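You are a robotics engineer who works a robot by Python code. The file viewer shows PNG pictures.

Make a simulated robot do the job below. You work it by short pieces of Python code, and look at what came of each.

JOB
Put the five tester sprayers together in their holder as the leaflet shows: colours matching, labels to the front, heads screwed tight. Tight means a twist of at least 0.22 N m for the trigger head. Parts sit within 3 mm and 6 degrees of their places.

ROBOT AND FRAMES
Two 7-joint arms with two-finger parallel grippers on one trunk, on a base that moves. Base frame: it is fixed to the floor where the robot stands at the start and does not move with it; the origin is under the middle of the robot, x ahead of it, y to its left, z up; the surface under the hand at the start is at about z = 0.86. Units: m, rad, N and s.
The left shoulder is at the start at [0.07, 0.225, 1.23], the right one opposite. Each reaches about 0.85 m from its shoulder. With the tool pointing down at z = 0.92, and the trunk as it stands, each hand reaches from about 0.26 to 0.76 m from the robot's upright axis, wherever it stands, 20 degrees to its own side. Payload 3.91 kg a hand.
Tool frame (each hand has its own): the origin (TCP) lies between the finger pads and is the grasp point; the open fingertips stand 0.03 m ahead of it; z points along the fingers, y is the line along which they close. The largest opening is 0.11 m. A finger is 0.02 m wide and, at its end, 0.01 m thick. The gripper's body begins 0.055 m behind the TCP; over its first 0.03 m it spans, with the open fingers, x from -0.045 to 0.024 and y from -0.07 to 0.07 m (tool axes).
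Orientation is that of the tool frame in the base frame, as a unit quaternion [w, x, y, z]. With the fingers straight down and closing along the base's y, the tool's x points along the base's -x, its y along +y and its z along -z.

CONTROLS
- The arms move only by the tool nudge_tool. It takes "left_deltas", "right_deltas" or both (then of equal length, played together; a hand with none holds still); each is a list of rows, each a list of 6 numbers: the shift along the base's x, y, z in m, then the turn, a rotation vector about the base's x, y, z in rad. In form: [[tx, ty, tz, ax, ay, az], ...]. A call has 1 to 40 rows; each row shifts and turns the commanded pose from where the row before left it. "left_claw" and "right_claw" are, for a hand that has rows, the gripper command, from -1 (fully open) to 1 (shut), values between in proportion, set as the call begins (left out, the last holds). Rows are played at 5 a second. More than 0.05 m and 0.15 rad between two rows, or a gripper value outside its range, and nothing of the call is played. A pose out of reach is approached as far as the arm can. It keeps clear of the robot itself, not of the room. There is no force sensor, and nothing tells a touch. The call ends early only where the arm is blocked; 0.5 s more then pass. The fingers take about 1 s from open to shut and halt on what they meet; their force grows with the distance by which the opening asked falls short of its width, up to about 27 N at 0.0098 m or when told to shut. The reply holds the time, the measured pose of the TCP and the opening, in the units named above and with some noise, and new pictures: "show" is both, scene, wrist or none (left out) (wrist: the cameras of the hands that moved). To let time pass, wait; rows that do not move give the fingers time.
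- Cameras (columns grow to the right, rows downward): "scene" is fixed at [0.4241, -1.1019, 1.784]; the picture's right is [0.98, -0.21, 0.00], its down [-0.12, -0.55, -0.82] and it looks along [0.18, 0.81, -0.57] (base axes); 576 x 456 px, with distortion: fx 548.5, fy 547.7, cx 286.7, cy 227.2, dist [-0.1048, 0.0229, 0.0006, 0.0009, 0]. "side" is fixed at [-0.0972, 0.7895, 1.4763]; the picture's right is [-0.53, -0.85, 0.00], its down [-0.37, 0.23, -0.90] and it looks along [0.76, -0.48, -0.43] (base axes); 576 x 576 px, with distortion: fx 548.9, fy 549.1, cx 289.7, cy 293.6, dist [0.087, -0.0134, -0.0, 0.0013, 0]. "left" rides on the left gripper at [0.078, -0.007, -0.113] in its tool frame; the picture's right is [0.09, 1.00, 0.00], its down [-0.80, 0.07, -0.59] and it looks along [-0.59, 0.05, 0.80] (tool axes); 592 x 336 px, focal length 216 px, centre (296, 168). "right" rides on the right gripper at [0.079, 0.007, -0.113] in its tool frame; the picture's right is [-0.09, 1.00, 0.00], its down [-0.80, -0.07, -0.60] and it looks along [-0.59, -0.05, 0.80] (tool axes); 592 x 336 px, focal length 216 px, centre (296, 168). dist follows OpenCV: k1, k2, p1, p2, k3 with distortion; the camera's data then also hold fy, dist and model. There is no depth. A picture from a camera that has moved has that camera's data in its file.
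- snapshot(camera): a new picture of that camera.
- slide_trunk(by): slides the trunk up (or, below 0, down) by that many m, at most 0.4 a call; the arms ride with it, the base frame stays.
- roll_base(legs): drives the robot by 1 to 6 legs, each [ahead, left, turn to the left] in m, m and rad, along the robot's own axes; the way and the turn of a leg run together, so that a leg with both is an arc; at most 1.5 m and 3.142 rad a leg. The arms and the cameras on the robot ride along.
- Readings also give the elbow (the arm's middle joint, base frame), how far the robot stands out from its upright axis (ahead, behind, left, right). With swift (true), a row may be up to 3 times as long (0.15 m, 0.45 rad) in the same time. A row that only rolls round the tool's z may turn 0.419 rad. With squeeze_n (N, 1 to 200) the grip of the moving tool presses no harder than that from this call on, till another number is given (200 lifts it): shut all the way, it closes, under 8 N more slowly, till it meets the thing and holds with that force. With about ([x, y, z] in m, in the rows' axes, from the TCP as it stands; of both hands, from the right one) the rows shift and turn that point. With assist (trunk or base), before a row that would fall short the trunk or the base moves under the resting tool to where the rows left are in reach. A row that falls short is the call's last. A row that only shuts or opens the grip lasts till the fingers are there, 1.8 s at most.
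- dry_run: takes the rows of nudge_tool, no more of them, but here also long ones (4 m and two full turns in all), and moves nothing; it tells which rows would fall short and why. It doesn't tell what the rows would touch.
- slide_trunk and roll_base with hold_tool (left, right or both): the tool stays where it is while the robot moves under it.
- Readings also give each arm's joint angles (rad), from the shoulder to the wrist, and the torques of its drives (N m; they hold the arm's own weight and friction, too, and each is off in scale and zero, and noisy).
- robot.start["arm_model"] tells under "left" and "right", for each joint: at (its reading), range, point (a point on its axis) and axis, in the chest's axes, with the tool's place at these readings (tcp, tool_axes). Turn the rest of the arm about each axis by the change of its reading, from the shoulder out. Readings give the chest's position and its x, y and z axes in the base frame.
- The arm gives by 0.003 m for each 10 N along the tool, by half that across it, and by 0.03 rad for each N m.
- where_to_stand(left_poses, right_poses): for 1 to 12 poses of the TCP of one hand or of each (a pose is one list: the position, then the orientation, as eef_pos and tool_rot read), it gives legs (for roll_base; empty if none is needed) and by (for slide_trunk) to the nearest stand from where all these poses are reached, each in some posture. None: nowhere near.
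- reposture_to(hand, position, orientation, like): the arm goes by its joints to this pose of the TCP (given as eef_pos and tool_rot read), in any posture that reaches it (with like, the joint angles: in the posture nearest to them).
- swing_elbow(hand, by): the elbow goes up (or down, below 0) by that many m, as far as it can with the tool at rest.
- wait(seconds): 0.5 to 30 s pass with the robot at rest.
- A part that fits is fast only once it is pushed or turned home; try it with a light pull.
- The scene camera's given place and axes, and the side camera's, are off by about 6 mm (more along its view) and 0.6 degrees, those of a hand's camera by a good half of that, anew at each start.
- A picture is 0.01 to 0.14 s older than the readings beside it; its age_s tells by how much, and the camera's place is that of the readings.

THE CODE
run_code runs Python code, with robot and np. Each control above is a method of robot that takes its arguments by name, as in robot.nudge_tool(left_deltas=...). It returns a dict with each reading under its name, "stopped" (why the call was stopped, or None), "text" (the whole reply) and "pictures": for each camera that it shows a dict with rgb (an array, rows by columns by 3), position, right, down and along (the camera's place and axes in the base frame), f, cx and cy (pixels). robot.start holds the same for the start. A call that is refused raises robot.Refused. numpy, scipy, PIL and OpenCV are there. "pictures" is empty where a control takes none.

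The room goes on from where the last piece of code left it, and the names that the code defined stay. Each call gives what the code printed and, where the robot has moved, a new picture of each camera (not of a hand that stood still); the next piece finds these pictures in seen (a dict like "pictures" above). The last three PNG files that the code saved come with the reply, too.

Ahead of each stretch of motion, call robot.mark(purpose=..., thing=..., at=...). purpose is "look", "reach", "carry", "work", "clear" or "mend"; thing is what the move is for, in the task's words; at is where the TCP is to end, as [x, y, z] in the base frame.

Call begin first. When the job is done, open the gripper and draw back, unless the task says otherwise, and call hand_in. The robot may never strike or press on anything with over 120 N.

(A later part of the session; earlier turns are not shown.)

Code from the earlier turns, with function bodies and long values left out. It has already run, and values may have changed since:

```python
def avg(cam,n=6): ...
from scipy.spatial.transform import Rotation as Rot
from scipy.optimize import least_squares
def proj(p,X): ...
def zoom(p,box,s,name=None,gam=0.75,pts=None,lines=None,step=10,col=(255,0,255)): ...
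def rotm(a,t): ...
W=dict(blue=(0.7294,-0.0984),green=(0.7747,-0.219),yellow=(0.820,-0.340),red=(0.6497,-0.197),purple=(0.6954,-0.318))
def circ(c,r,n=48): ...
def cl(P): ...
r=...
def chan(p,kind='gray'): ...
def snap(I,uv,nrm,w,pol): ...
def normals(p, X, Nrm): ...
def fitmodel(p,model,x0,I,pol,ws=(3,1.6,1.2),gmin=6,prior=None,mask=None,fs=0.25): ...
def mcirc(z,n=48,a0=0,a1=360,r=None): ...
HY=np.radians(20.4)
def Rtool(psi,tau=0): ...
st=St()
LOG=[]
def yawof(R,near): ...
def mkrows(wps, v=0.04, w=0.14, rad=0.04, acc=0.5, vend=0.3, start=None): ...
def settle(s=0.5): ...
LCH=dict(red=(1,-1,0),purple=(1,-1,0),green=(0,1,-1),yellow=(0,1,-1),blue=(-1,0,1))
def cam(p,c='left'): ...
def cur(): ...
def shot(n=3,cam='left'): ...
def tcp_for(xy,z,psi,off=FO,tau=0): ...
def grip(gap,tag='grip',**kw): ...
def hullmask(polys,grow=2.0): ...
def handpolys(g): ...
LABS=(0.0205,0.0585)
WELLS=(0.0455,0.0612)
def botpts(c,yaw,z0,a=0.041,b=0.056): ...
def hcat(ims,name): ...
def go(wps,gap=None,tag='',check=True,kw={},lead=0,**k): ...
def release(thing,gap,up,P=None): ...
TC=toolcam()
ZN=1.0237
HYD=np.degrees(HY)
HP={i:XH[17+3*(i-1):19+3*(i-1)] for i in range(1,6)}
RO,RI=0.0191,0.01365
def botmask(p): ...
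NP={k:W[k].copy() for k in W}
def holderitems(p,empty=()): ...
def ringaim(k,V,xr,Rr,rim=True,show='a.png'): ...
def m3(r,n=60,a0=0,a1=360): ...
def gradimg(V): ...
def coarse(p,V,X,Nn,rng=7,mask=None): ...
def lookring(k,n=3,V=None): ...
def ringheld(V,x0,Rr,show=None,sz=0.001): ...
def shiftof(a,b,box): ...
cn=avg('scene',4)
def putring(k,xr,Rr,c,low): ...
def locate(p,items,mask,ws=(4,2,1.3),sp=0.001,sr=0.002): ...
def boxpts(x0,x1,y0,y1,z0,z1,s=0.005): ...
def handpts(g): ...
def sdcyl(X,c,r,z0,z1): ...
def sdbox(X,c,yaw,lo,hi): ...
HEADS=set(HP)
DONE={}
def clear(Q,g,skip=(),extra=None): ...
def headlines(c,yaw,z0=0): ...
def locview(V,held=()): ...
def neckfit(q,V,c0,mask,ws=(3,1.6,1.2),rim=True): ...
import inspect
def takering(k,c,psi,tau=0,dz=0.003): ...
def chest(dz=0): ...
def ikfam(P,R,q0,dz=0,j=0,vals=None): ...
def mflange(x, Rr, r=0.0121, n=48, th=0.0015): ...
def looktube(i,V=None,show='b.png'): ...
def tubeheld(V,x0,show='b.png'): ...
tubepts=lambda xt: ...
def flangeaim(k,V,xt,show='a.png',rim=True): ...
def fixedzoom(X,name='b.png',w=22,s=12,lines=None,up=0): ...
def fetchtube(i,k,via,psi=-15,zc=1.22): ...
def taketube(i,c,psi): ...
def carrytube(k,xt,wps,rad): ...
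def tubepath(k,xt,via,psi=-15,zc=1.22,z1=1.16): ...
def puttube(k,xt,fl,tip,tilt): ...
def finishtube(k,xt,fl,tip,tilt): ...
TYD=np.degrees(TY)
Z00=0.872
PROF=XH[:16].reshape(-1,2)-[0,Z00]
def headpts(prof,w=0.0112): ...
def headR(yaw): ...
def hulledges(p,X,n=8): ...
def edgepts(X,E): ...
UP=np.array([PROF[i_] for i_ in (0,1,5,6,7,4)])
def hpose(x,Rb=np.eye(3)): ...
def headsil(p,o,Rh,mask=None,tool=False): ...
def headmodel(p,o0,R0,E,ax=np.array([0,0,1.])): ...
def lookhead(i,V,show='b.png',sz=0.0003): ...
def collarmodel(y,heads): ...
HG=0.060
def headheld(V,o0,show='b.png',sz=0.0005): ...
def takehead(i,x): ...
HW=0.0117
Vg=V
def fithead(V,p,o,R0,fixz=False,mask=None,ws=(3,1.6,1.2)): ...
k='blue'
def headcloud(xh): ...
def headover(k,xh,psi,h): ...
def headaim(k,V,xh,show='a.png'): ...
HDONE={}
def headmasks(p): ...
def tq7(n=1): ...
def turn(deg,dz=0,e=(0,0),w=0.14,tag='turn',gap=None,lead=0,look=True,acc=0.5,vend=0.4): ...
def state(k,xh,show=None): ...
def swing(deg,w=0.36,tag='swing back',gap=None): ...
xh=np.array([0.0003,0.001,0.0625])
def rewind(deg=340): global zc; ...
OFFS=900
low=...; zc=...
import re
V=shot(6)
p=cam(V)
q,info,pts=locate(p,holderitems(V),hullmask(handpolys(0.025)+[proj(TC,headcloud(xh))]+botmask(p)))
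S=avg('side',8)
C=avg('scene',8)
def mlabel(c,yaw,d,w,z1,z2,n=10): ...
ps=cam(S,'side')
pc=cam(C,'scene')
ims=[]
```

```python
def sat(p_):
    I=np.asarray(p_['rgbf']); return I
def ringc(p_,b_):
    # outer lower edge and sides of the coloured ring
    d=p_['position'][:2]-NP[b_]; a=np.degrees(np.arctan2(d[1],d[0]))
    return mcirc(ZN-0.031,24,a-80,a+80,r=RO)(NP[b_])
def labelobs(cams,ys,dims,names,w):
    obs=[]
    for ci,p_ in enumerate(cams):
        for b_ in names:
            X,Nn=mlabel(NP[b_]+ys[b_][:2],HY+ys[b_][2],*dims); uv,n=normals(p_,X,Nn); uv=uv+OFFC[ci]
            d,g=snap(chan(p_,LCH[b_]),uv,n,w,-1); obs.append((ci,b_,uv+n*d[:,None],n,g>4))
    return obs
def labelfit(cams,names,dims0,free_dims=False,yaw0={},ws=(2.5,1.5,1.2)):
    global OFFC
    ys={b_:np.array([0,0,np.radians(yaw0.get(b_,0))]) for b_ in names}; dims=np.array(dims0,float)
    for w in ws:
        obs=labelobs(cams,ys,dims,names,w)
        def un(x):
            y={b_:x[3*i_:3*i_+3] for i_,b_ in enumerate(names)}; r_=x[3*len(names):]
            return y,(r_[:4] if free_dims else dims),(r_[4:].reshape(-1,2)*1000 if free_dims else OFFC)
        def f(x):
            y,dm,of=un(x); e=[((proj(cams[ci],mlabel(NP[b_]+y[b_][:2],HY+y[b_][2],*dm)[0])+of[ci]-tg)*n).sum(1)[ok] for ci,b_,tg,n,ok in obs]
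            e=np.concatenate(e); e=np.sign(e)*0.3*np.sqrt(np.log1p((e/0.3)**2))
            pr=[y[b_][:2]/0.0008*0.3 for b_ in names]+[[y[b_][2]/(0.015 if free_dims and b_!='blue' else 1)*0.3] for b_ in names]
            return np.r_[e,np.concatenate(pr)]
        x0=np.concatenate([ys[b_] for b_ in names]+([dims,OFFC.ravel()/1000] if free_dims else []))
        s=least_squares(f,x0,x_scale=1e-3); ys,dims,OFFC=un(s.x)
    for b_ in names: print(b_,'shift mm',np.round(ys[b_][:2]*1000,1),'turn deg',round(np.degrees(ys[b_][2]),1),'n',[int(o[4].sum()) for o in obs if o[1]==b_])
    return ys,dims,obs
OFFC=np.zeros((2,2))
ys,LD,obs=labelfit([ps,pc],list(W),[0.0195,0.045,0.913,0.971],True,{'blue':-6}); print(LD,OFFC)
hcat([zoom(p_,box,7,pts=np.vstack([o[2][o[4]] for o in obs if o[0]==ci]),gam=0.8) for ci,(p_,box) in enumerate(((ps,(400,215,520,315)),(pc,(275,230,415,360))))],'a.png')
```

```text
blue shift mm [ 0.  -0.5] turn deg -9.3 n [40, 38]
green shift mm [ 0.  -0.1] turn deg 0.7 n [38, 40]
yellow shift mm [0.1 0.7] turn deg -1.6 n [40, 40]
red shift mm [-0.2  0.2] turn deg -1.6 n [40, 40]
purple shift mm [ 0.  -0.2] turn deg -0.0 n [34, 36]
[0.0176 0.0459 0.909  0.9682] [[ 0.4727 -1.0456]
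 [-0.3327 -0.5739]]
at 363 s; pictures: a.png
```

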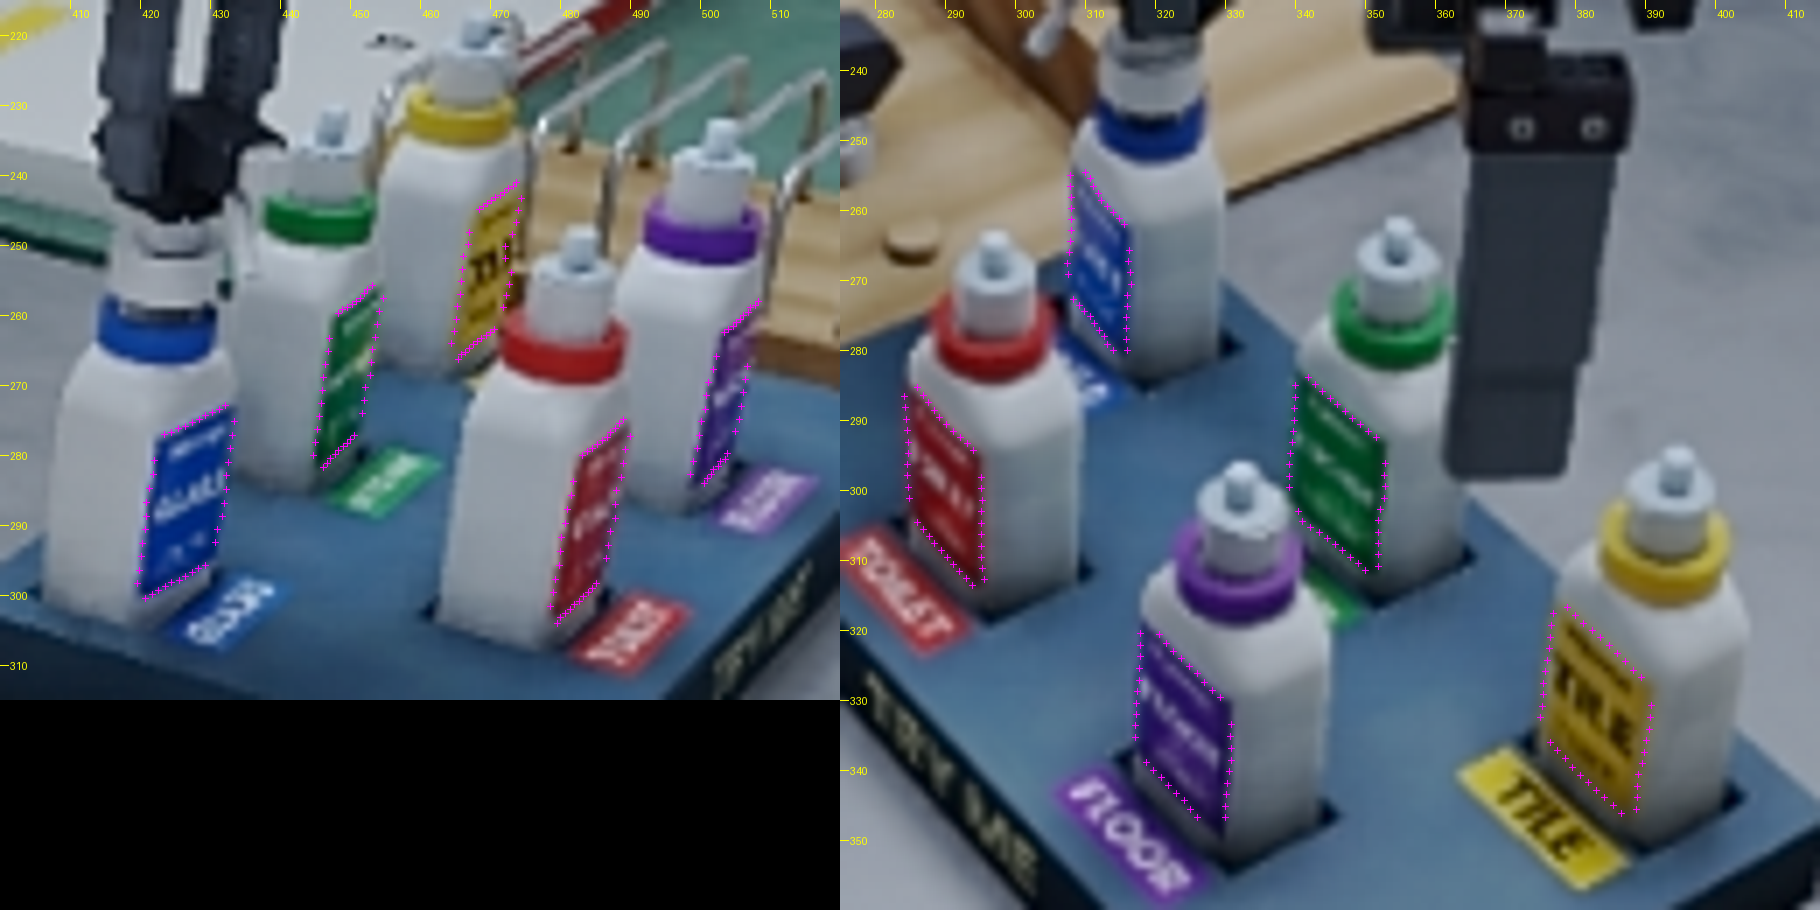

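```python
def botyaw(k,y0=0,n=5):
    cams=[cam(avg(c_,n),c_) for c_ in('side','scene')]
    ys,_,_=labelfit(cams,[k],LD,False,{k:y0}); return np.degrees(ys[k][2]),ys[k][:2]
def headrel(V):
    # turn of the head in the fingers (deg, about base z), from the hand camera
    R0=np.eye(3) if OFFS%360==0 else rotm([0,0,1.],np.pi)
    hm=hullmask(handpolys(st.r['left_finger_gap']),1.0); o=np.array(xh)
    E=headsil(TC,o,R0); m=headmodel(TC,o,R0,E)
    x,info=fitmodel(TC,m,np.r_[o,0],chan(V),1,ws=(3,1.6,1.2),gmin=4,prior=[0.002,0.001,0.0005,1],mask=hm); info.pop('pts')
    return -np.degrees(x[3]),x[:3],info
TW=[]
def twist(k,y0):
    V=shot(2); by,sh=botyaw(k,y0); hr,xo,info=headrel(V); hand=(st.psi-OFFS)-HYD; hand=(hand+180)%360-180
    TW.append((k,hand,hr,by,tq7(),st.r['left_finger_gap'])); print(f'   hand {hand:.1f} head in fingers {hr:.1f} bottle {by:.1f} head on bottle {hand+hr-by:.1f} (hand-bottle {hand-by:.1f}) torque {tq7()} gap {st.r["left_finger_gap"]}',xo,info)
    return by
by=twist(k,-9)
robot.mark(purpose='mend',thing='trigger head',at=[float(v) for v in cur()[0]])
turn(12,w=0.06); by=twist(k,-2)
```

```text
blue shift mm [ 0.  -0.6] turn deg -9.4 n [40, 38]
   hand -28.9 head in fingers 2.3 bottle -9.4 head on bottle -17.3 (hand-bottle -19.6) torque -1.13 gap 0.0249 [0.0026 0.0005 0.0588] {'n': 44, 'of': 80, 'rms': 0.24}
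turn t 364.1 P [ 0.7312 -0.0969  1.0759] read-P [ 0.3 -0.6 -1.5] psi -178.63 tilt [ 0.0076 -0.0018] gap 0.0244
    q [1.653, 1.03, -1.981, 1.7, -1.229, -0.009, -0.677] tq [9.31, -1.0, 7.24, -0.34, 0.02, 0.24, 0.13] 
blue shift mm [-1.  -0.3] turn deg -1.8 n [40, 40]
   hand -19.3 head in fingers 0.4 bottle -1.8 head on bottle -17.1 (hand-bottle -17.5) torque 0.13 gap 0.0244 [0.0027 0.0005 0.059 ] {'n': 39, 'of': 80, 'rms': 0.27}
at 364 s; pictures: scene, left, side
```

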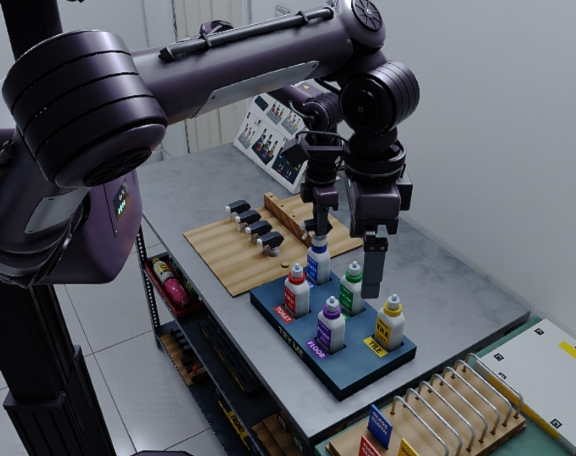

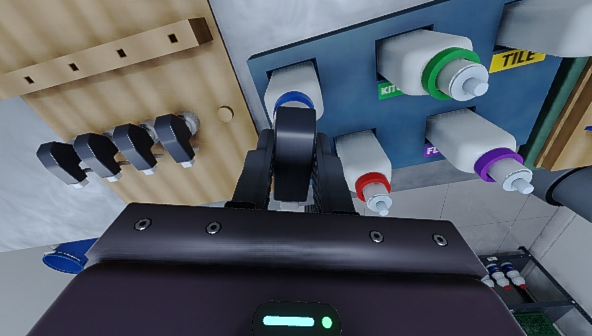

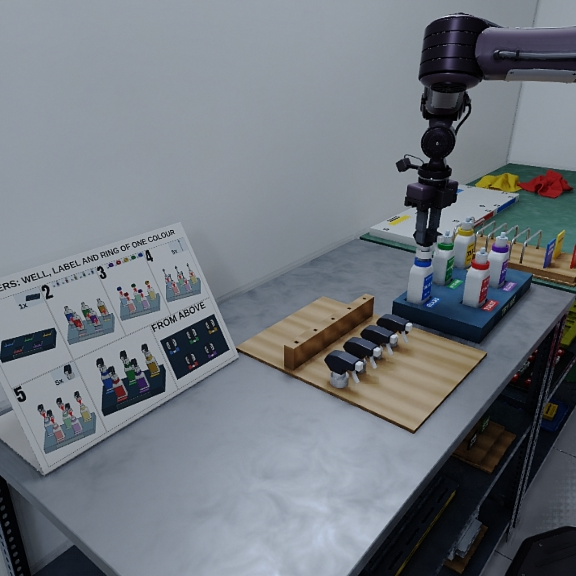

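```python
turn(14,w=0.06); by=twist(k,7)
for n in range(4):
    rel_=TW[-1][1]+TW[-1][2]-TW[-1][3]
    if rel_>-6.5 or (rel_>-15.5 and abs(tq7())<0.3): break
    turn(4,w=0.04); by=twist(k,8)
```

```text
turn t 365.5 P [ 0.7312 -0.0957  1.0751] read-P [ 1.2 -0.8 -0.2] psi -165.81 tilt [0.0004 0.0012] gap 0.0246
    q [1.627, 1.038, -1.946, 1.695, -1.243, -0.014, -0.463] tq [9.41, -0.13, 7.71, -0.42, -0.13, 0.65, 0.79] 
blue shift mm [-0.1 -0.4] turn deg 8.8 n [39, 40]
   hand -6.4 head in fingers -1.2 bottle 8.8 head on bottle -16.4 (hand-bottle -15.2) torque 0.79 gap 0.0246 [0.0032 0.0005 0.0585] {'n': 40, 'of': 80, 'rms': 0.28}
turn t 366.4 P [ 0.7318 -0.0969  1.0743] read-P [0.6 0.2 0.5] psi -161.29 tilt [0.0018 0.0007] gap 0.0246
    q [1.62, 1.04, -1.934, 1.695, -1.246, -0.017, -0.386] tq [9.3, 0.32, 7.06, 0.27, -0.46, 0.69, 0.51] 
blue shift mm [-0.1 -0.5] turn deg 8.7 n [39, 40]
   hand -1.9 head in fingers -0.8 bottle 8.7 head on bottle -11.4 (hand-bottle -10.6) torque 0.51 gap 0.0246 [0.0032 0.0004 0.0586] {'n': 40, 'of': 80, 'rms': 0.28}
turn t 367.3 P [ 0.732  -0.0967  1.076 ] read-P [ 0.6 -0.3 -1.2] psi -157.27 tilt [0.0027 0.0032] gap 0.0246
    q [1.613, 1.038, -1.925, 1.691, -1.251, -0.019, -0.318] tq [9.95, -0.09, 7.57, -0.31, -0.33, 0.2, 0.37] 
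blue shift mm [-0.1 -0.5] turn deg 8.5 n [39, 40]
   hand 2.1 head in fingers -0.9 bottle 8.5 head on bottle -7.2 (hand-bottle -6.4) torque 0.37 gap 0.0246 [0.0031 0.0004 0.0588] {'n': 39, 'of': 80, 'rms': 0.27}
turn t 368.3 P [ 0.7314 -0.0963  1.075 ] read-P [ 1.  -0.4 -0.1] psi -152.86 tilt [-0.0006  0.0018] gap 0.0246
    q [1.639, 1.038, -1.96, 1.698, -1.237, -0.009, -0.234] tq [9.47, 0.39, 7.48, -0.09, -0.3, 0.19, 0.15] 
blue shift mm [-0.1 -0.5] turn deg 8.4 n [39, 40]
   hand 6.5 head in fingers -0.8 bottle 8.4 head on bottle -2.8 (hand-bottle -1.9) torque 0.15 gap 0.0246 [0.003  0.0004 0.0589] {'n': 40, 'of': 80, 'rms': 0.23}
at 368 s; pictures: scene, left, side
```

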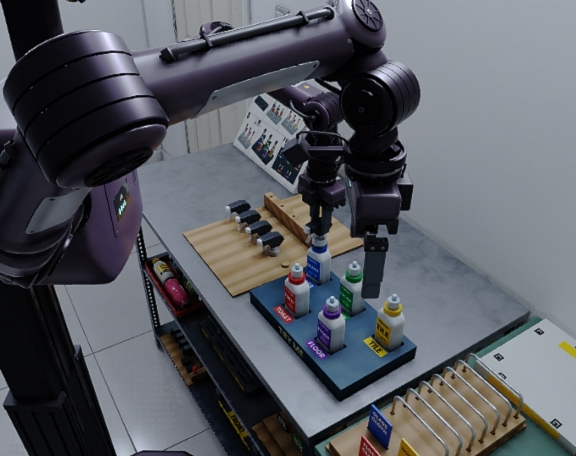

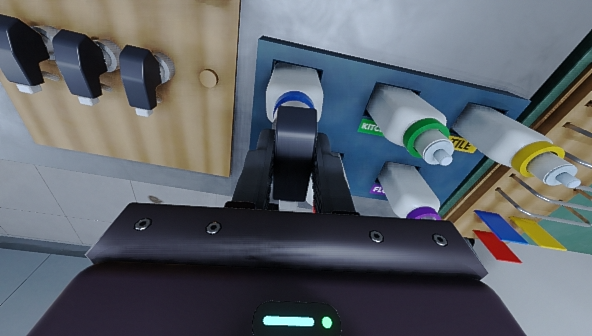

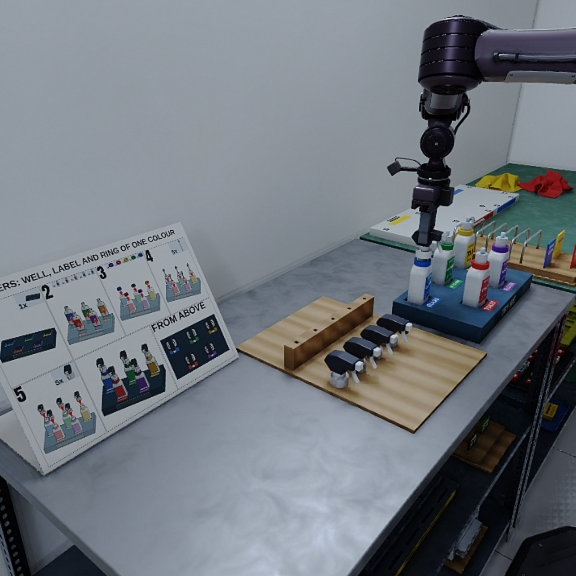

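```python
t7=np.array([l[0]['left_joint torques'][6] for l in LOG if l[0]['time']<295 and 'left_joint torques' in l[0]]); print(len(t7),t7.mean(),t7.std())
r=robot.snapshot(camera='left'); print([k_ for k_ in r])
robot.mark(purpose='work',thing='trigger head',at=[float(v) for v in cur()[0]])
turn(-20.5,w=0.07); by=twist(k,-8)
```

```text
Traceback (most recent call last):
  File "code136", line 1, in <module>
    t7=np.array([l[0]['left_joint torques'][6] for l in LOG if l[0]['time']<295 and 'left_joint torques' in l[0]]); print(len(t7),t7.mean(),t7.std())
                                                               ~^^^
KeyError: 0
at 368 s; pictures: none, as the robot has not moved
```

```python
RS=[l[0] if isinstance(l,tuple) else l for l in LOG]; RS=[r_ for r_ in RS if isinstance(r_,dict) and 'left_joint torques' in r_]
t7=np.array([r_['left_joint torques'][6] for r_ in RS if r_['time']<295]); print(len(t7),t7.mean(),t7.std()); T70=t7.mean()
r=robot.snapshot(camera='left'); print([k_ for k_ in r])
robot.mark(purpose='work',thing='trigger head',at=[float(v) for v in cur()[0]])
turn(-20.5,w=0.07); by=twist(k,-8)
```

```text
143 0.021538461538461538 0.03849089788522422
['stopped', 'text', 'taken', 'pictures']
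turn t 370.0 P [ 0.7319 -0.0954  1.0748] read-P [ 0.5 -1.1  0.1] psi -172.45 tilt [ 0.0013 -0.0007] gap 0.0246
    q [1.655, 1.037, -1.979, 1.7, -1.227, -0.003, -0.572] tq [10.27, -0.27, 6.91, -0.3, -0.26, 0.47, -0.25] 
blue shift mm [ 0.1 -0.7] turn deg -8.7 n [40, 38]
   hand -13.1 head in fingers -0.7 bottle -8.7 head on bottle -5.1 (hand-bottle -4.4) torque -0.25 gap 0.0246 [0.0032 0.0004 0.0585] {'n': 42, 'of': 80, 'rms': 0.3}
at 370 s; pictures: scene, left, side
```

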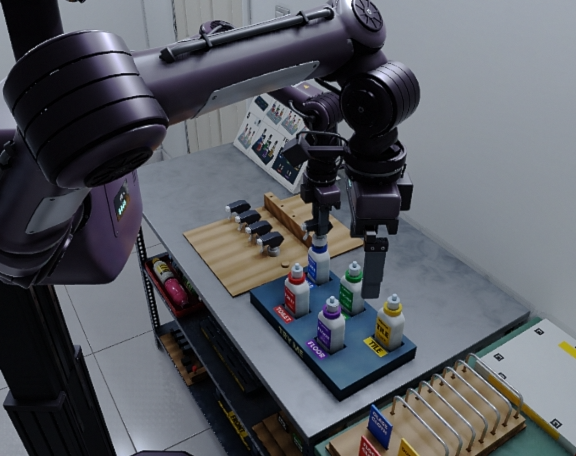

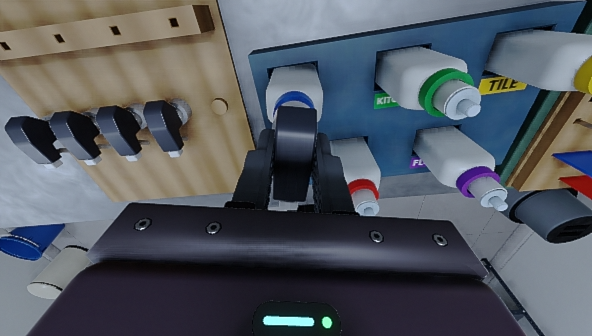

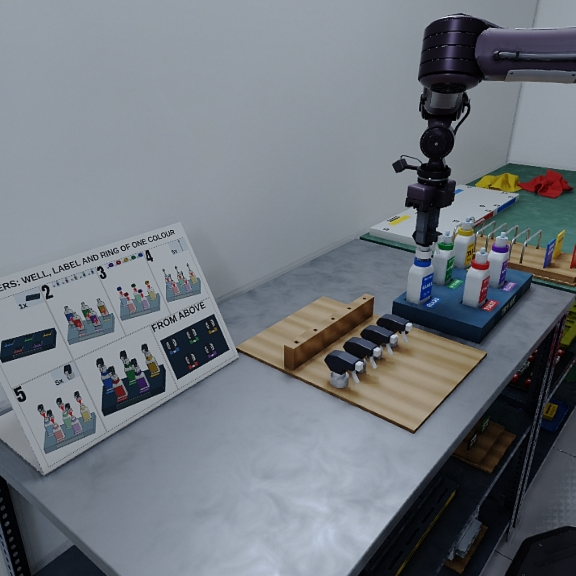

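```python
def torque(n=3):
    v=[tq7()]
    for _ in range(n):
        r=robot.wait(seconds=0.5); st.r=r; v.append(tq7())
    v=-(np.array(v)-T70); print('   twist readings',np.round(v,2),'mean',round(v.mean(),3)); return v.mean()
turn(-1.5,w=0.03); T=torque(3); by=twist(k,-8.7)
```

```text
turn t 370.5 P [ 0.7315 -0.0955  1.0749] read-P [ 0.9 -1.   0. ] psi -173.53 tilt [0.0018 0.0012] gap 0.0246
    q [1.655, 1.037, -1.981, 1.702, -1.227, -0.003, -0.593] tq [10.13, -0.21, 6.75, 0.24, -0.23, 0.28, -0.36] 
   twist readings [0.38 0.29 0.26 0.2 ] mean 0.284
blue shift mm [ 0.  -0.6] turn deg -8.8 n [40, 38]
   hand -14.2 head in fingers -0.6 bottle -8.8 head on bottle -6.0 (hand-bottle -5.4) torque -0.18 gap 0.0246 [0.0033 0.0004 0.0582] {'n': 40, 'of': 80, 'rms': 0.27}
at 372 s; pictures: scene, side
```

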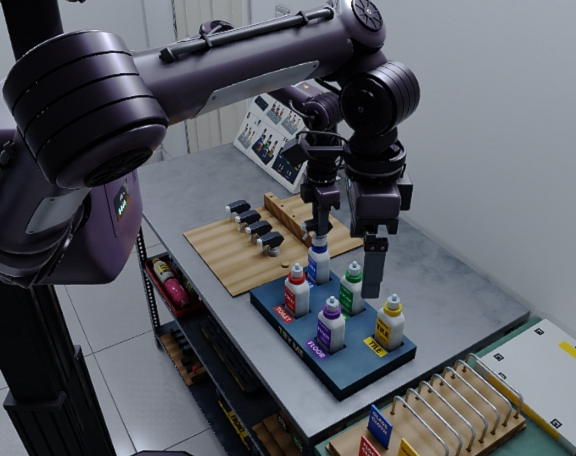

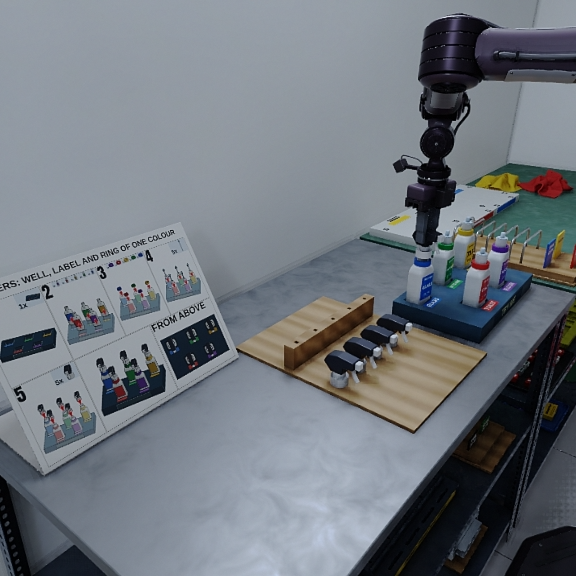

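```python
print(st.r['left_joint angles'],st.r['left_joint torques'],st.r['left_tool_rot'],LOG[-1][0]['left_joint angles'],LOG[-1][0]['left_tool_rot'])
for r_ in (LOG[-1][0],st.r):
    w_,x_,y_,z_=r_['left_tool_rot']; R_=Rot.from_quat([x_,y_,z_,w_]).as_matrix(); print(yawof(R_,st.psi))
print(yawof(cur()[1],st.psi))
```

```text
[1.655, 1.038, -1.981, 1.702, -1.227, -0.003, -0.597] [9.59, -0.39, 6.97, 0.03, -0.27, 0.4, -0.18] [0.001, 0.999, 0.054, 0.002] [1.655, 1.037, -1.981, 1.702, -1.227, -0.003, -0.593] [0.0, 0.998, 0.056, 0.001]
-173.57675486190132
-173.81213003184345
-173.75083185827975
at 372 s; pictures: none, as the robot has not moved
```

```python
turn(10.5,dz=0.0013,w=0.06); by=twist(k,1)
if abs(by)<3:
    release('trigger head',0.045,1.16); HDONE[k]=HYD-5; DONE[k]=(0.047,ZN-0.012+0.067)
    by=twist(k,1)
    fixedzoom([*NP[k],ZN-0.02],'b.png',w=30,s=10,up=12)
```

```text
turn t 373.3 P [ 0.7322 -0.0959  1.0746] read-P [ 0.1 -0.9  0.3] psi -163.74 tilt [0.0014 0.0009] gap 0.0246
    q [1.637, 1.038, -1.955, 1.698, -1.239, -0.01, -0.424] tq [11.04, -0.17, 9.09, -0.07, 0.08, -0.17, 0.07] 
blue shift mm [-0.5 -0.5] turn deg 1.2 n [40, 40]
   hand -4.4 head in fingers -0.7 bottle 1.2 head on bottle -6.2 (hand-bottle -5.6) torque 0.07 gap 0.0246 [0.0032 0.0004 0.0585] {'n': 42, 'of': 80, 'rms': 0.29}
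open t 374.0 P [ 0.7325 -0.0955  1.0752] read-P [ 0.3 -0.6 -0.2] psi -163.75 tilt [-0.0001  0.0013] gap 0.0453
    q [1.637, 1.038, -1.955, 1.696, -1.239, -0.009, -0.428] tq [11.55, 0.26, 8.48, -0.3, -0.02, -0.07, 0.03] 
blue shift mm [0.2 0.2] turn deg 1.7 n [40, 39]
   hand -4.4 head in fingers -0.1 bottle 1.7 head on bottle -6.2 (hand-bottle -6.1) torque 0.03 gap 0.0453 [0.0033 0.0007 0.0598] {'n': 73, 'of': 80, 'rms': 0.26}
at 374 s; pictures: scene, left, side, b.png
```

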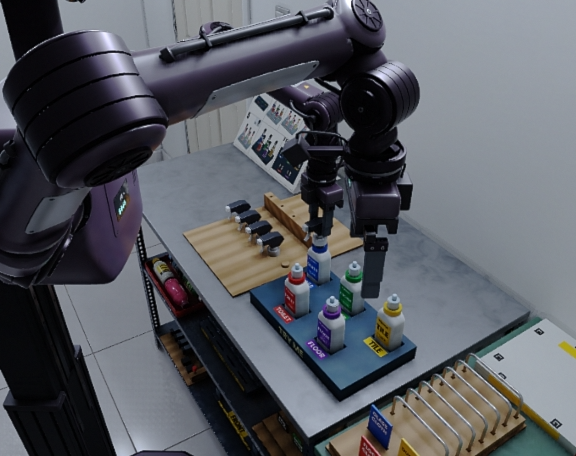

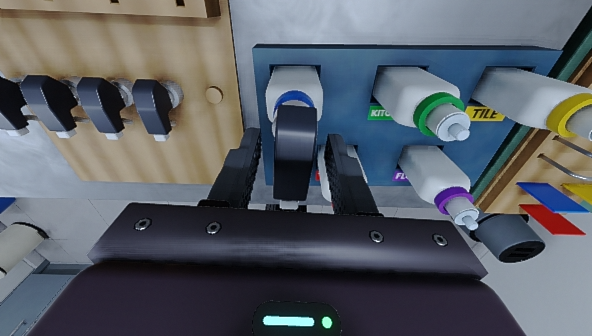

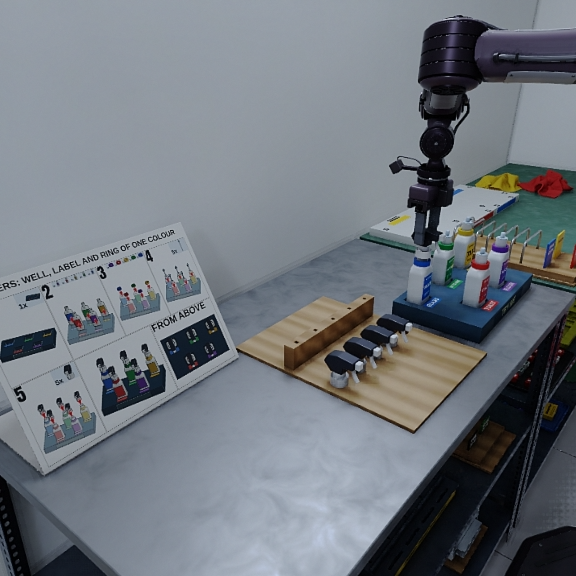

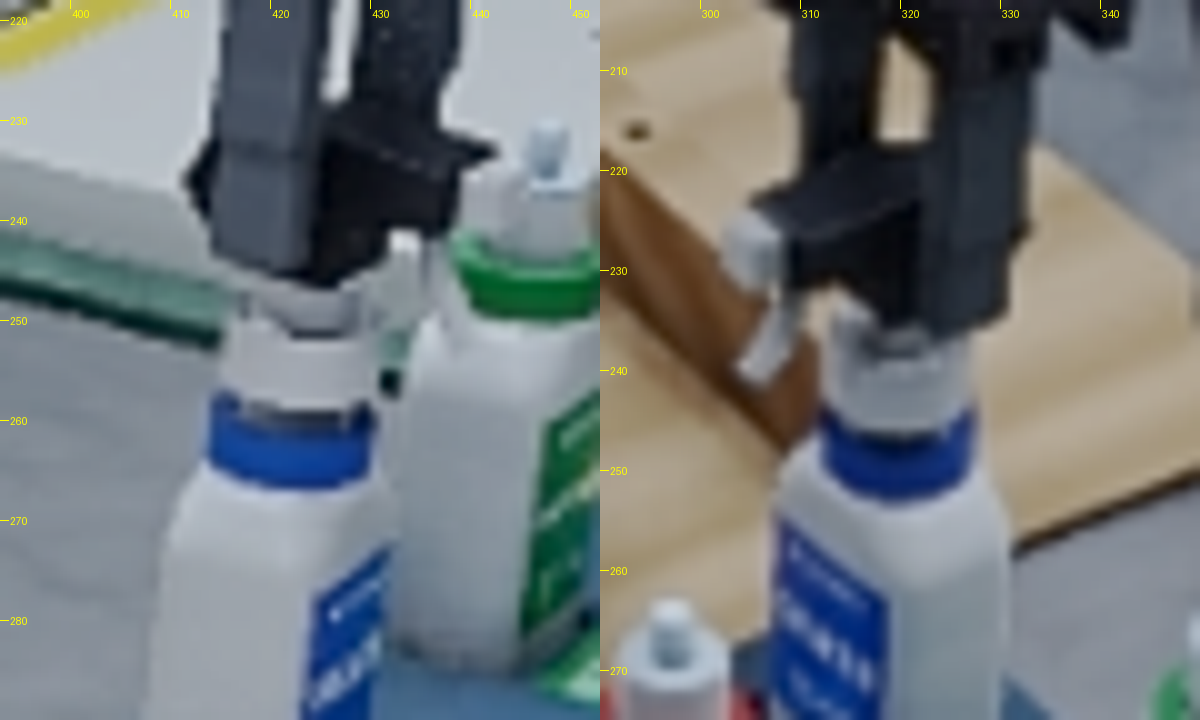

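```python
def tohead(i,via=None,zup=1.125):
    P=cur()[0]; psi=TYD-180
    t=tcp_for(HP[i],Z00+HG+0.042,psi); g=tcp_for(HP[i],Z00+HG,psi)
    wps=[(P[0],P[1],zup+0.012,st.psi)]+([(*via,zup+0.005,psi)] if via is not None else [])+[(t[0],t[1],1.10,psi),t]
    rad=[0.02]+([0.05] if via is not None else [])+[0.05]
    rows,Q=mkrows(wps,rad=rad,acc=0.3); n=int(np.argmax(Q[:,2]>1.115)); cc=clear(Q[n:],0.045); print(len(rows),cc)
    if min(list(cc.values())+[99])<8: raise RuntimeError('tight')
    robot.mark(purpose='reach',thing='trigger head',at=[float(v) for v in g[:3]])
    go(wps,rad=rad,acc=0.3,tag='to head'); settle(0.5)
    return shot(4)
i=4; V=tohead(i)
x,im=lookhead(i,V,'b.png')
p=cam(V); zoom(p,(230,40,360,190),7,'a.png',lines=[proj(p,cl(circ([*x[:2],x[2]+z],0.017))) for z in(0,0.019)],gam=0.6)
```

```text
12 {'H4': np.float64(13.8), 'blue': np.float64(17.5), 'H3': np.float64(20.2)}
to head t 377.0 P [0.6502 0.0623 0.9728] read-P [-0.7 -1.1 -0.8] psi -161.25 tilt [-0.001   0.0053] gap 0.0453
    q [1.497, 1.412, -2.155, 1.681, -0.918, -0.079, -0.785] tq [7.4, 1.56, 7.22, -0.02, -0.14, -0.1, -0.04] 
wait t 377.5 P [0.6502 0.0624 0.9732] read-P [-0.7 -1.1 -0.9] psi -161.25 tilt [-0.0012  0.0045] gap 0.0453
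    q [1.497, 1.412, -2.154, 1.682, -0.918, -0.079, -0.785] tq [7.2, 0.95, 7.07, -0.04, -0.08, -0.03, 0.04] 
head 4 [0.6529 0.0626 0.8774] vs map [ 1.9266 -0.5427  5.3866] yaw 18.88112742824543 {'n': 62, 'of': 66, 'rms': 0.22}
at 377 s; pictures: scene, left, side, b.png, a.png
```

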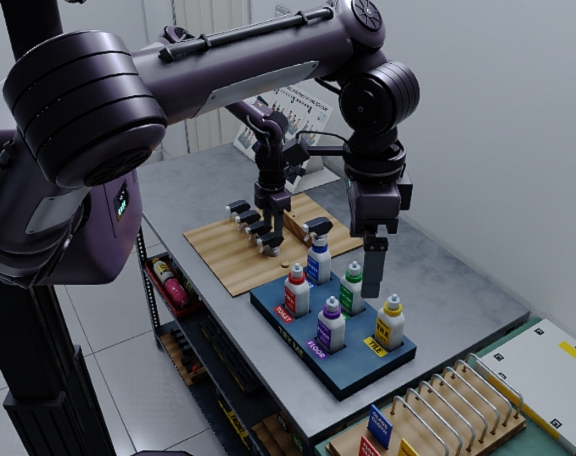

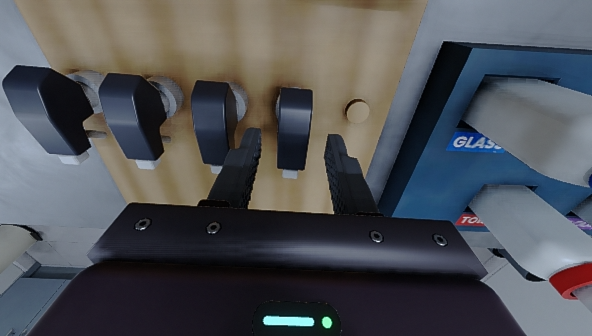

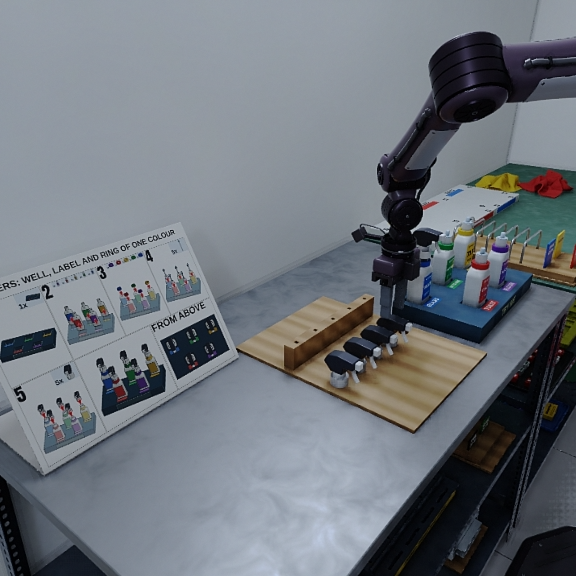

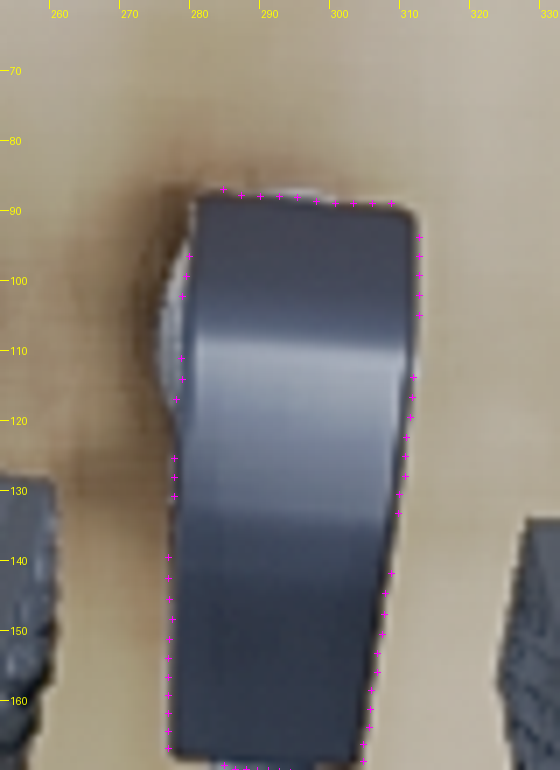

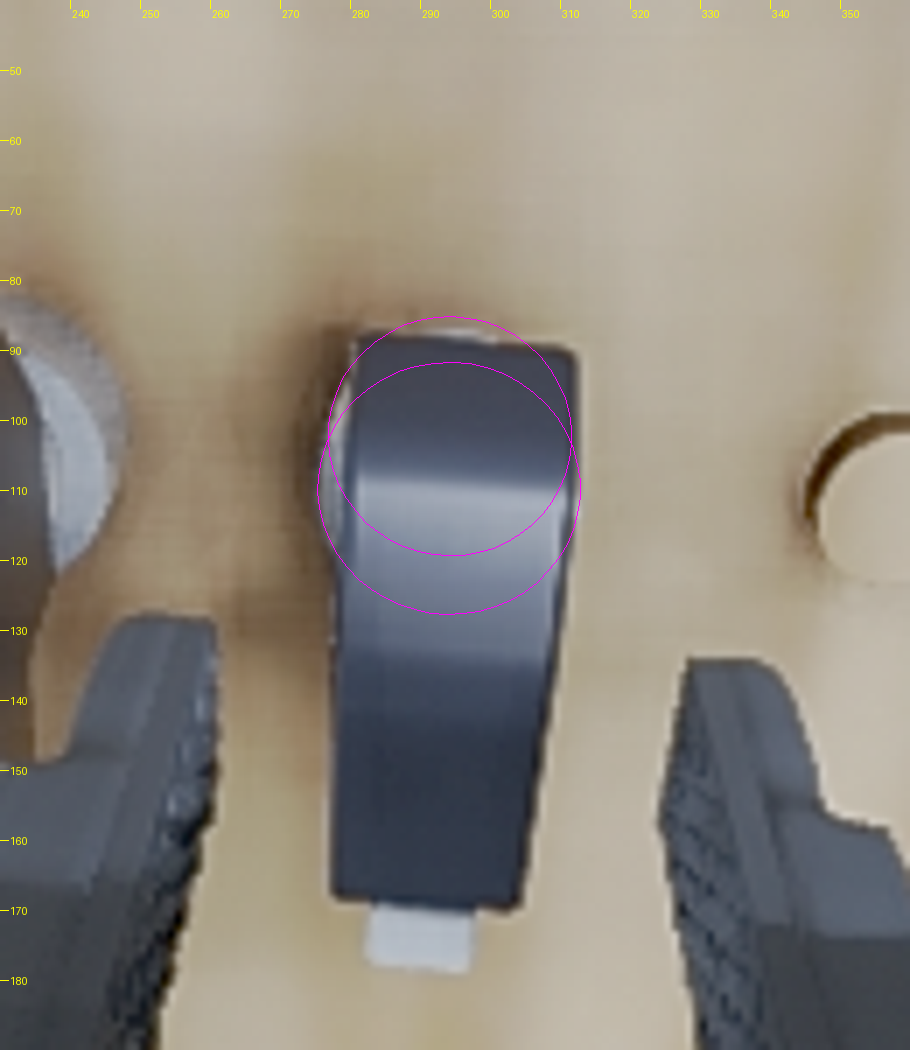

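```python
Vt=V
def headmodel2(p,E,prof,hw,o,Rh,tail):
    X=headpts(prof,hw)@Rh.T+o; Pq,T=edgepts(X,E); c=X.mean(0)
    tt=np.linspace(0.3,0.7,8)[:,None]; F=X[0]*(1-tt)+X[1]*tt+Rh@np.array([0.0,0,0 if tail else 0.002])
    Pq=np.vstack([Pq,F]); T=np.vstack([T,np.tile(X[1]-X[0],(8,1))]); T=T/np.linalg.norm(T,axis=1)[:,None]
    view=Pq-p['position']; N=np.cross(T,view); N/=np.linalg.norm(N,axis=1)[:,None]; N*=np.sign(((Pq-c)*N).sum(1))[:,None]
    return Pq,(T,N)
def collaredges(p,o,o0,Rh=None,ro=0.017,h=0.019):
    t=np.radians(np.arange(0,360,5)); oo=np.c_[np.cos(t),np.sin(t),0*t]; tg=np.c_[-np.sin(t),np.cos(t),0*t]
    d=p['position']-o0; up=np.sign(d[2]); d[2]=0; d/=np.linalg.norm(d); near=oo@d; a=near>0.15; b=near<-0.15
    return np.vstack([o+ro*oo[a],o+ro*oo[b]+[0,0,up*h]]),(np.vstack([tg[a],tg[b]]),np.vstack([oo[a],oo[b]]))
def bodypolys(p,o,Rh): return [proj(p,headpts([PROF[i_] for i_ in ii],HW)@Rh.T+o) for ii in((0,1,2,5,6,7),(2,3,4,5,7))]
views=[(Vt,cam(Vt),(4,3,2,1),True,0.0453),(Vg,cam(Vg),(4,3),False,0.0242)]
# unknowns: profile of UP (6x2), half width, per head x,y,yaw, per view shift of the camera
def unpack(x): return x[:12].reshape(6,2),x[12],{j:x[13+3*n:16+3*n] for n,j in enumerate((4,3,2,1))},x[25:].reshape(-1,3)
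x0=np.r_[UP.ravel(),HW,np.concatenate([[*HP[j],0] for j in(4,3,2,1)]),np.zeros(6)]; xx=x0.copy()
sig=np.r_[[0.001]*12,0.0005,[0.002,0.002,0.01]*4,[0.001,0.001,0.0007]*2]
for w in (3,2,1.3):
    prof,hw,H_,sh=unpack(xx); OBS=[]
    for vi,(V_,p_,js,tail,g_) in enumerate(views):
        allp={j:bodypolys(p_,np.r_[H_[j][:2],Z00]-sh[vi],rotm([0,0,1.],H_[j][2])@headR(TYD)) for j in js}
        for j in js:
            o=np.r_[H_[j][:2],Z00]-sh[vi]; Rh=rotm([0,0,1.],H_[j][2])@headR(TYD); E=headsil(p_,o,Rh)
            m1=hullmask(handpolys(g_)+sum([allp[j2] for j2 in js if j2>j],[]),1.5); m2=hullmask(handpolys(g_)+sum(allp.values(),[]),1.5)
            X,Nn=headmodel2(p_,E,prof,hw,o,Rh,tail); uv,n=normals(p_,X,Nn); d,g=snap(chan(V_),uv,n,w,1); OBS.append((vi,j,E,uv+n*d[:,None],n,(g>5)&m1(uv)))
            X,Nn=collaredges(p_,o,np.r_[HP[j],Z00]); uv,n=normals(p_,X,Nn); d,g=snap(np.asarray(V_['rgbf']),uv,n,min(w,2),0); OBS.append((vi,j,None,uv+n*d[:,None],n,(g>6)&m2(uv)))
    def f(x):
        prof,hw,H_,sh=unpack(x); e=[]
        for vi,j,E,tg,n,ok in OBS:
            p_=views[vi][1]; o=np.r_[H_[j][:2],Z00]-sh[vi]; Rh=rotm([0,0,1.],H_[j][2])@headR(TYD)
            X=headmodel2(p_,E,prof,hw,o,Rh,views[vi][3])[0] if E else collaredges(p_,o,np.r_[HP[j],Z00])[0]
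            e.append(((proj(p_,X)-tg)*n).sum(1)[ok])
        e=np.concatenate(e); return np.r_[np.sign(e)*0.3*np.sqrt(np.log1p((e/0.3)**2)),0.4*(x-x0)/sig]
    s=least_squares(f,xx,x_scale=1e-3); xx=s.x
prof,hw,H_,sh=unpack(xx); print(np.round((prof-UP)*1000,1),hw,{j:(np.round((v[:2]-HP[j])*1000,1),round(np.degrees(v[2]),1)) for j,v in H_.items()},sh*1000,np.sqrt(np.mean(s.fun[:-len(xx)]**2)),len(s.fun))
zoom(cam(Vt),(0,55,330,185),5,'a.png',pts=np.vstack([o[3][o[5]] for o in OBS if o[0]==0]),gam=0.6)
```

```text
[[ 0.3 -1.1]
 [-1.1  0.1]
 [-1.3 -1.4]
 [-1.1 -2.9]
 [-0.3 -1.2]
 [-1.2 -1.2]] 0.012113261339445382 {4: (array([-0.5, -0.8]), np.float64(-0.2)), 3: (array([-0.5, -0.4]), np.float64(0.2)), 2: (array([-0.3,  0.3]), np.float64(-0.1)), 1: (array([-0.9,  0.7]), np.float64(-0.5))} [[ 0.9732  1.143   0.6145]
 [-0.4279 -1.0653 -0.4641]] 0.2215696924125686 526
at 377 s; pictures: a.png
```

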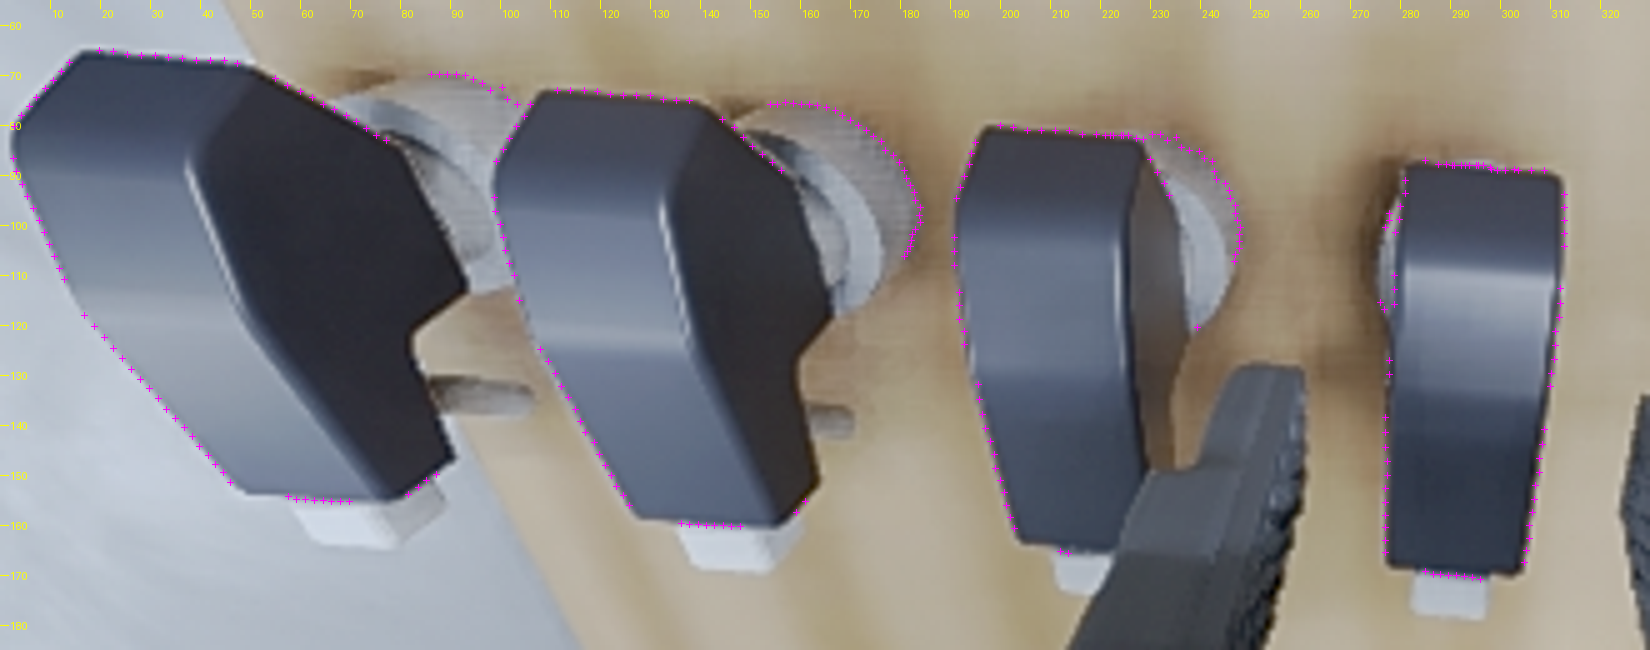

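```python
UP=prof.copy(); HW=hw
for j in H_: HP[j]=H_[j][:2].copy()
def fithead2(V,p,o,R0,gap,sz=0.0007,others=[],show=None,ws=(3,1.6,1.2),sxy=0.01):
    o=np.array(o,float); x=np.r_[o,0]; up=np.sign((R0@[0,0,-1.])[2]); ax=np.array([0,0,up])
    for w in ws:
        Rh=rotm(ax,x[3])@R0; E=headsil(p,x[:3],Rh); hp=handpolys(gap)+others
        m1=hullmask(hp,1.0); m2=hullmask(hp+bodypolys(p,x[:3],Rh),1.2)
        X,Nn=headmodel2(p,E,UP,HW,x[:3],Rh,True); uv,n1=normals(p,X,Nn); d,g=snap(chan(V),uv,n1,w,1); t1=uv+n1*d[:,None]; k1=(g>4)&m1(uv)
        X,Nn=collaredges(p,x[:3],o); uv,n2=normals(p,X,Nn); d,g=snap(np.asarray(V['rgbf']),uv,n2,min(w,2),0); t2=uv+n2*d[:,None]; k2=(g>6)&m2(uv)
        def f(y):
            e=np.r_[((proj(p,headmodel2(p,E,UP,HW,y[:3],rotm(ax,y[3])@R0,True)[0])-t1)*n1).sum(1)[k1],((proj(p,collaredges(p,y[:3],o)[0])-t2)*n2).sum(1)[k2]]
            c=max(0.3,w/5); return np.r_[np.sign(e)*c*np.sqrt(np.log1p((e/c)**2)),0.6*(y[:3]-o)/[sxy,sxy,sz]]
        s=least_squares(f,x,x_scale=1e-3); x=s.x
    info=dict(n=(int(k1.sum()),int(k2.sum())),rms=round(float(np.sqrt(np.mean(s.fun[:-3]**2))),2))
    if show:
        p2=dict(p); p2['rgb']=V['rgb']; u=proj(p,x[:3]+ax*0.045); zoom(p2,(u[0]-45,u[1]-55,u[0]+45,u[1]+65),7,show,pts=np.vstack([t1[k1],t2[k2]]),gam=0.6)
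    return x,info
def lookhead(i,V,show='b.png'):
    p=cam(V); o=np.r_[HP[i],Z00]; x,info=fithead2(V,p,o,headR(TYD),st.r['left_finger_gap'],show=show)
    print('head',i,x[:3],'vs map',(x[:3]-o)*1000,'yaw',round(TYD+np.degrees(x[3]),2),info); return x
RT=rotm([0,0,1.],np.pi)
def headheld(V,o0,show='b.png',sz=0.0005):
    x,info=fithead2(V,TC,o0,RT,st.r['left_finger_gap'],sz=sz,show=show); print('   head in hand',x[:3],'turn',round(np.degrees(x[3]),1),info); return x
def takehead(i,x):
    yaw=TYD-180+np.degrees(x[3]); t=tcp_for(x[:2],x[2]+HG+0.001,yaw); P=cur()[0]
    go([(t[0],t[1],P[2]-0.014,yaw),t],tag='down',v=0.011,rad=0.01,vend=0.2)
    grip(0,squeeze_n=200)
    V=shot(3); Pa=np.mean([cur()[0],st.r['left_eef_pos'],LOG[-2][1],LOG[-2][0]['left_eef_pos']],0)
    o0=Rtool(st.psi).T@(np.array([x[0],x[1],Z00])-Pa); print('   expected',o0)
    HEADS.discard(i); return V,headheld(V,[o0[0],0.001,o0[2]])
x=lookhead(i,Vt,'a.png')
if np.linalg.norm(x[:3]-np.r_[HP[i],Z00])<0.004: V,xf=takehead(i,x)
```

```text
head 4 [0.6499 0.0614 0.8721] vs map [-0.6275 -0.9798  0.1119] yaw 18.77 {'n': (67, 16), 'rms': 0.23}
down t 379.1 P [0.6499 0.0621 0.934 ] read-P [ 0.6 -0.5 -0.4] psi -161.22 tilt [ 0.0056 -0.0039] gap 0.0453
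    q [1.326, 1.337, -2.1, 1.595, -0.799, -0.082, -0.789] tq [7.2, 2.68, 6.21, -0.08, -0.04, -0.17, 0.09] 
grip t 380.3 P [0.6504 0.0644 0.9344] read-P [ 0.3 -2.4 -0.9] psi -161.23 tilt [ 0.0047 -0.0012] gap 0.0244
    q [1.326, 1.335, -2.1, 1.59, -0.801, -0.075, -0.791] tq [7.47, 2.67, 6.66, -0.36, -0.01, -0.01, 0.01] 
   expected [-0.0008  0.001   0.0619]
   head in hand [-0.001   0.001   0.0616] turn 0.0 {'n': (43, 25), 'rms': 0.21}
at 380 s; pictures: scene, left, side, a.png, b.png
```

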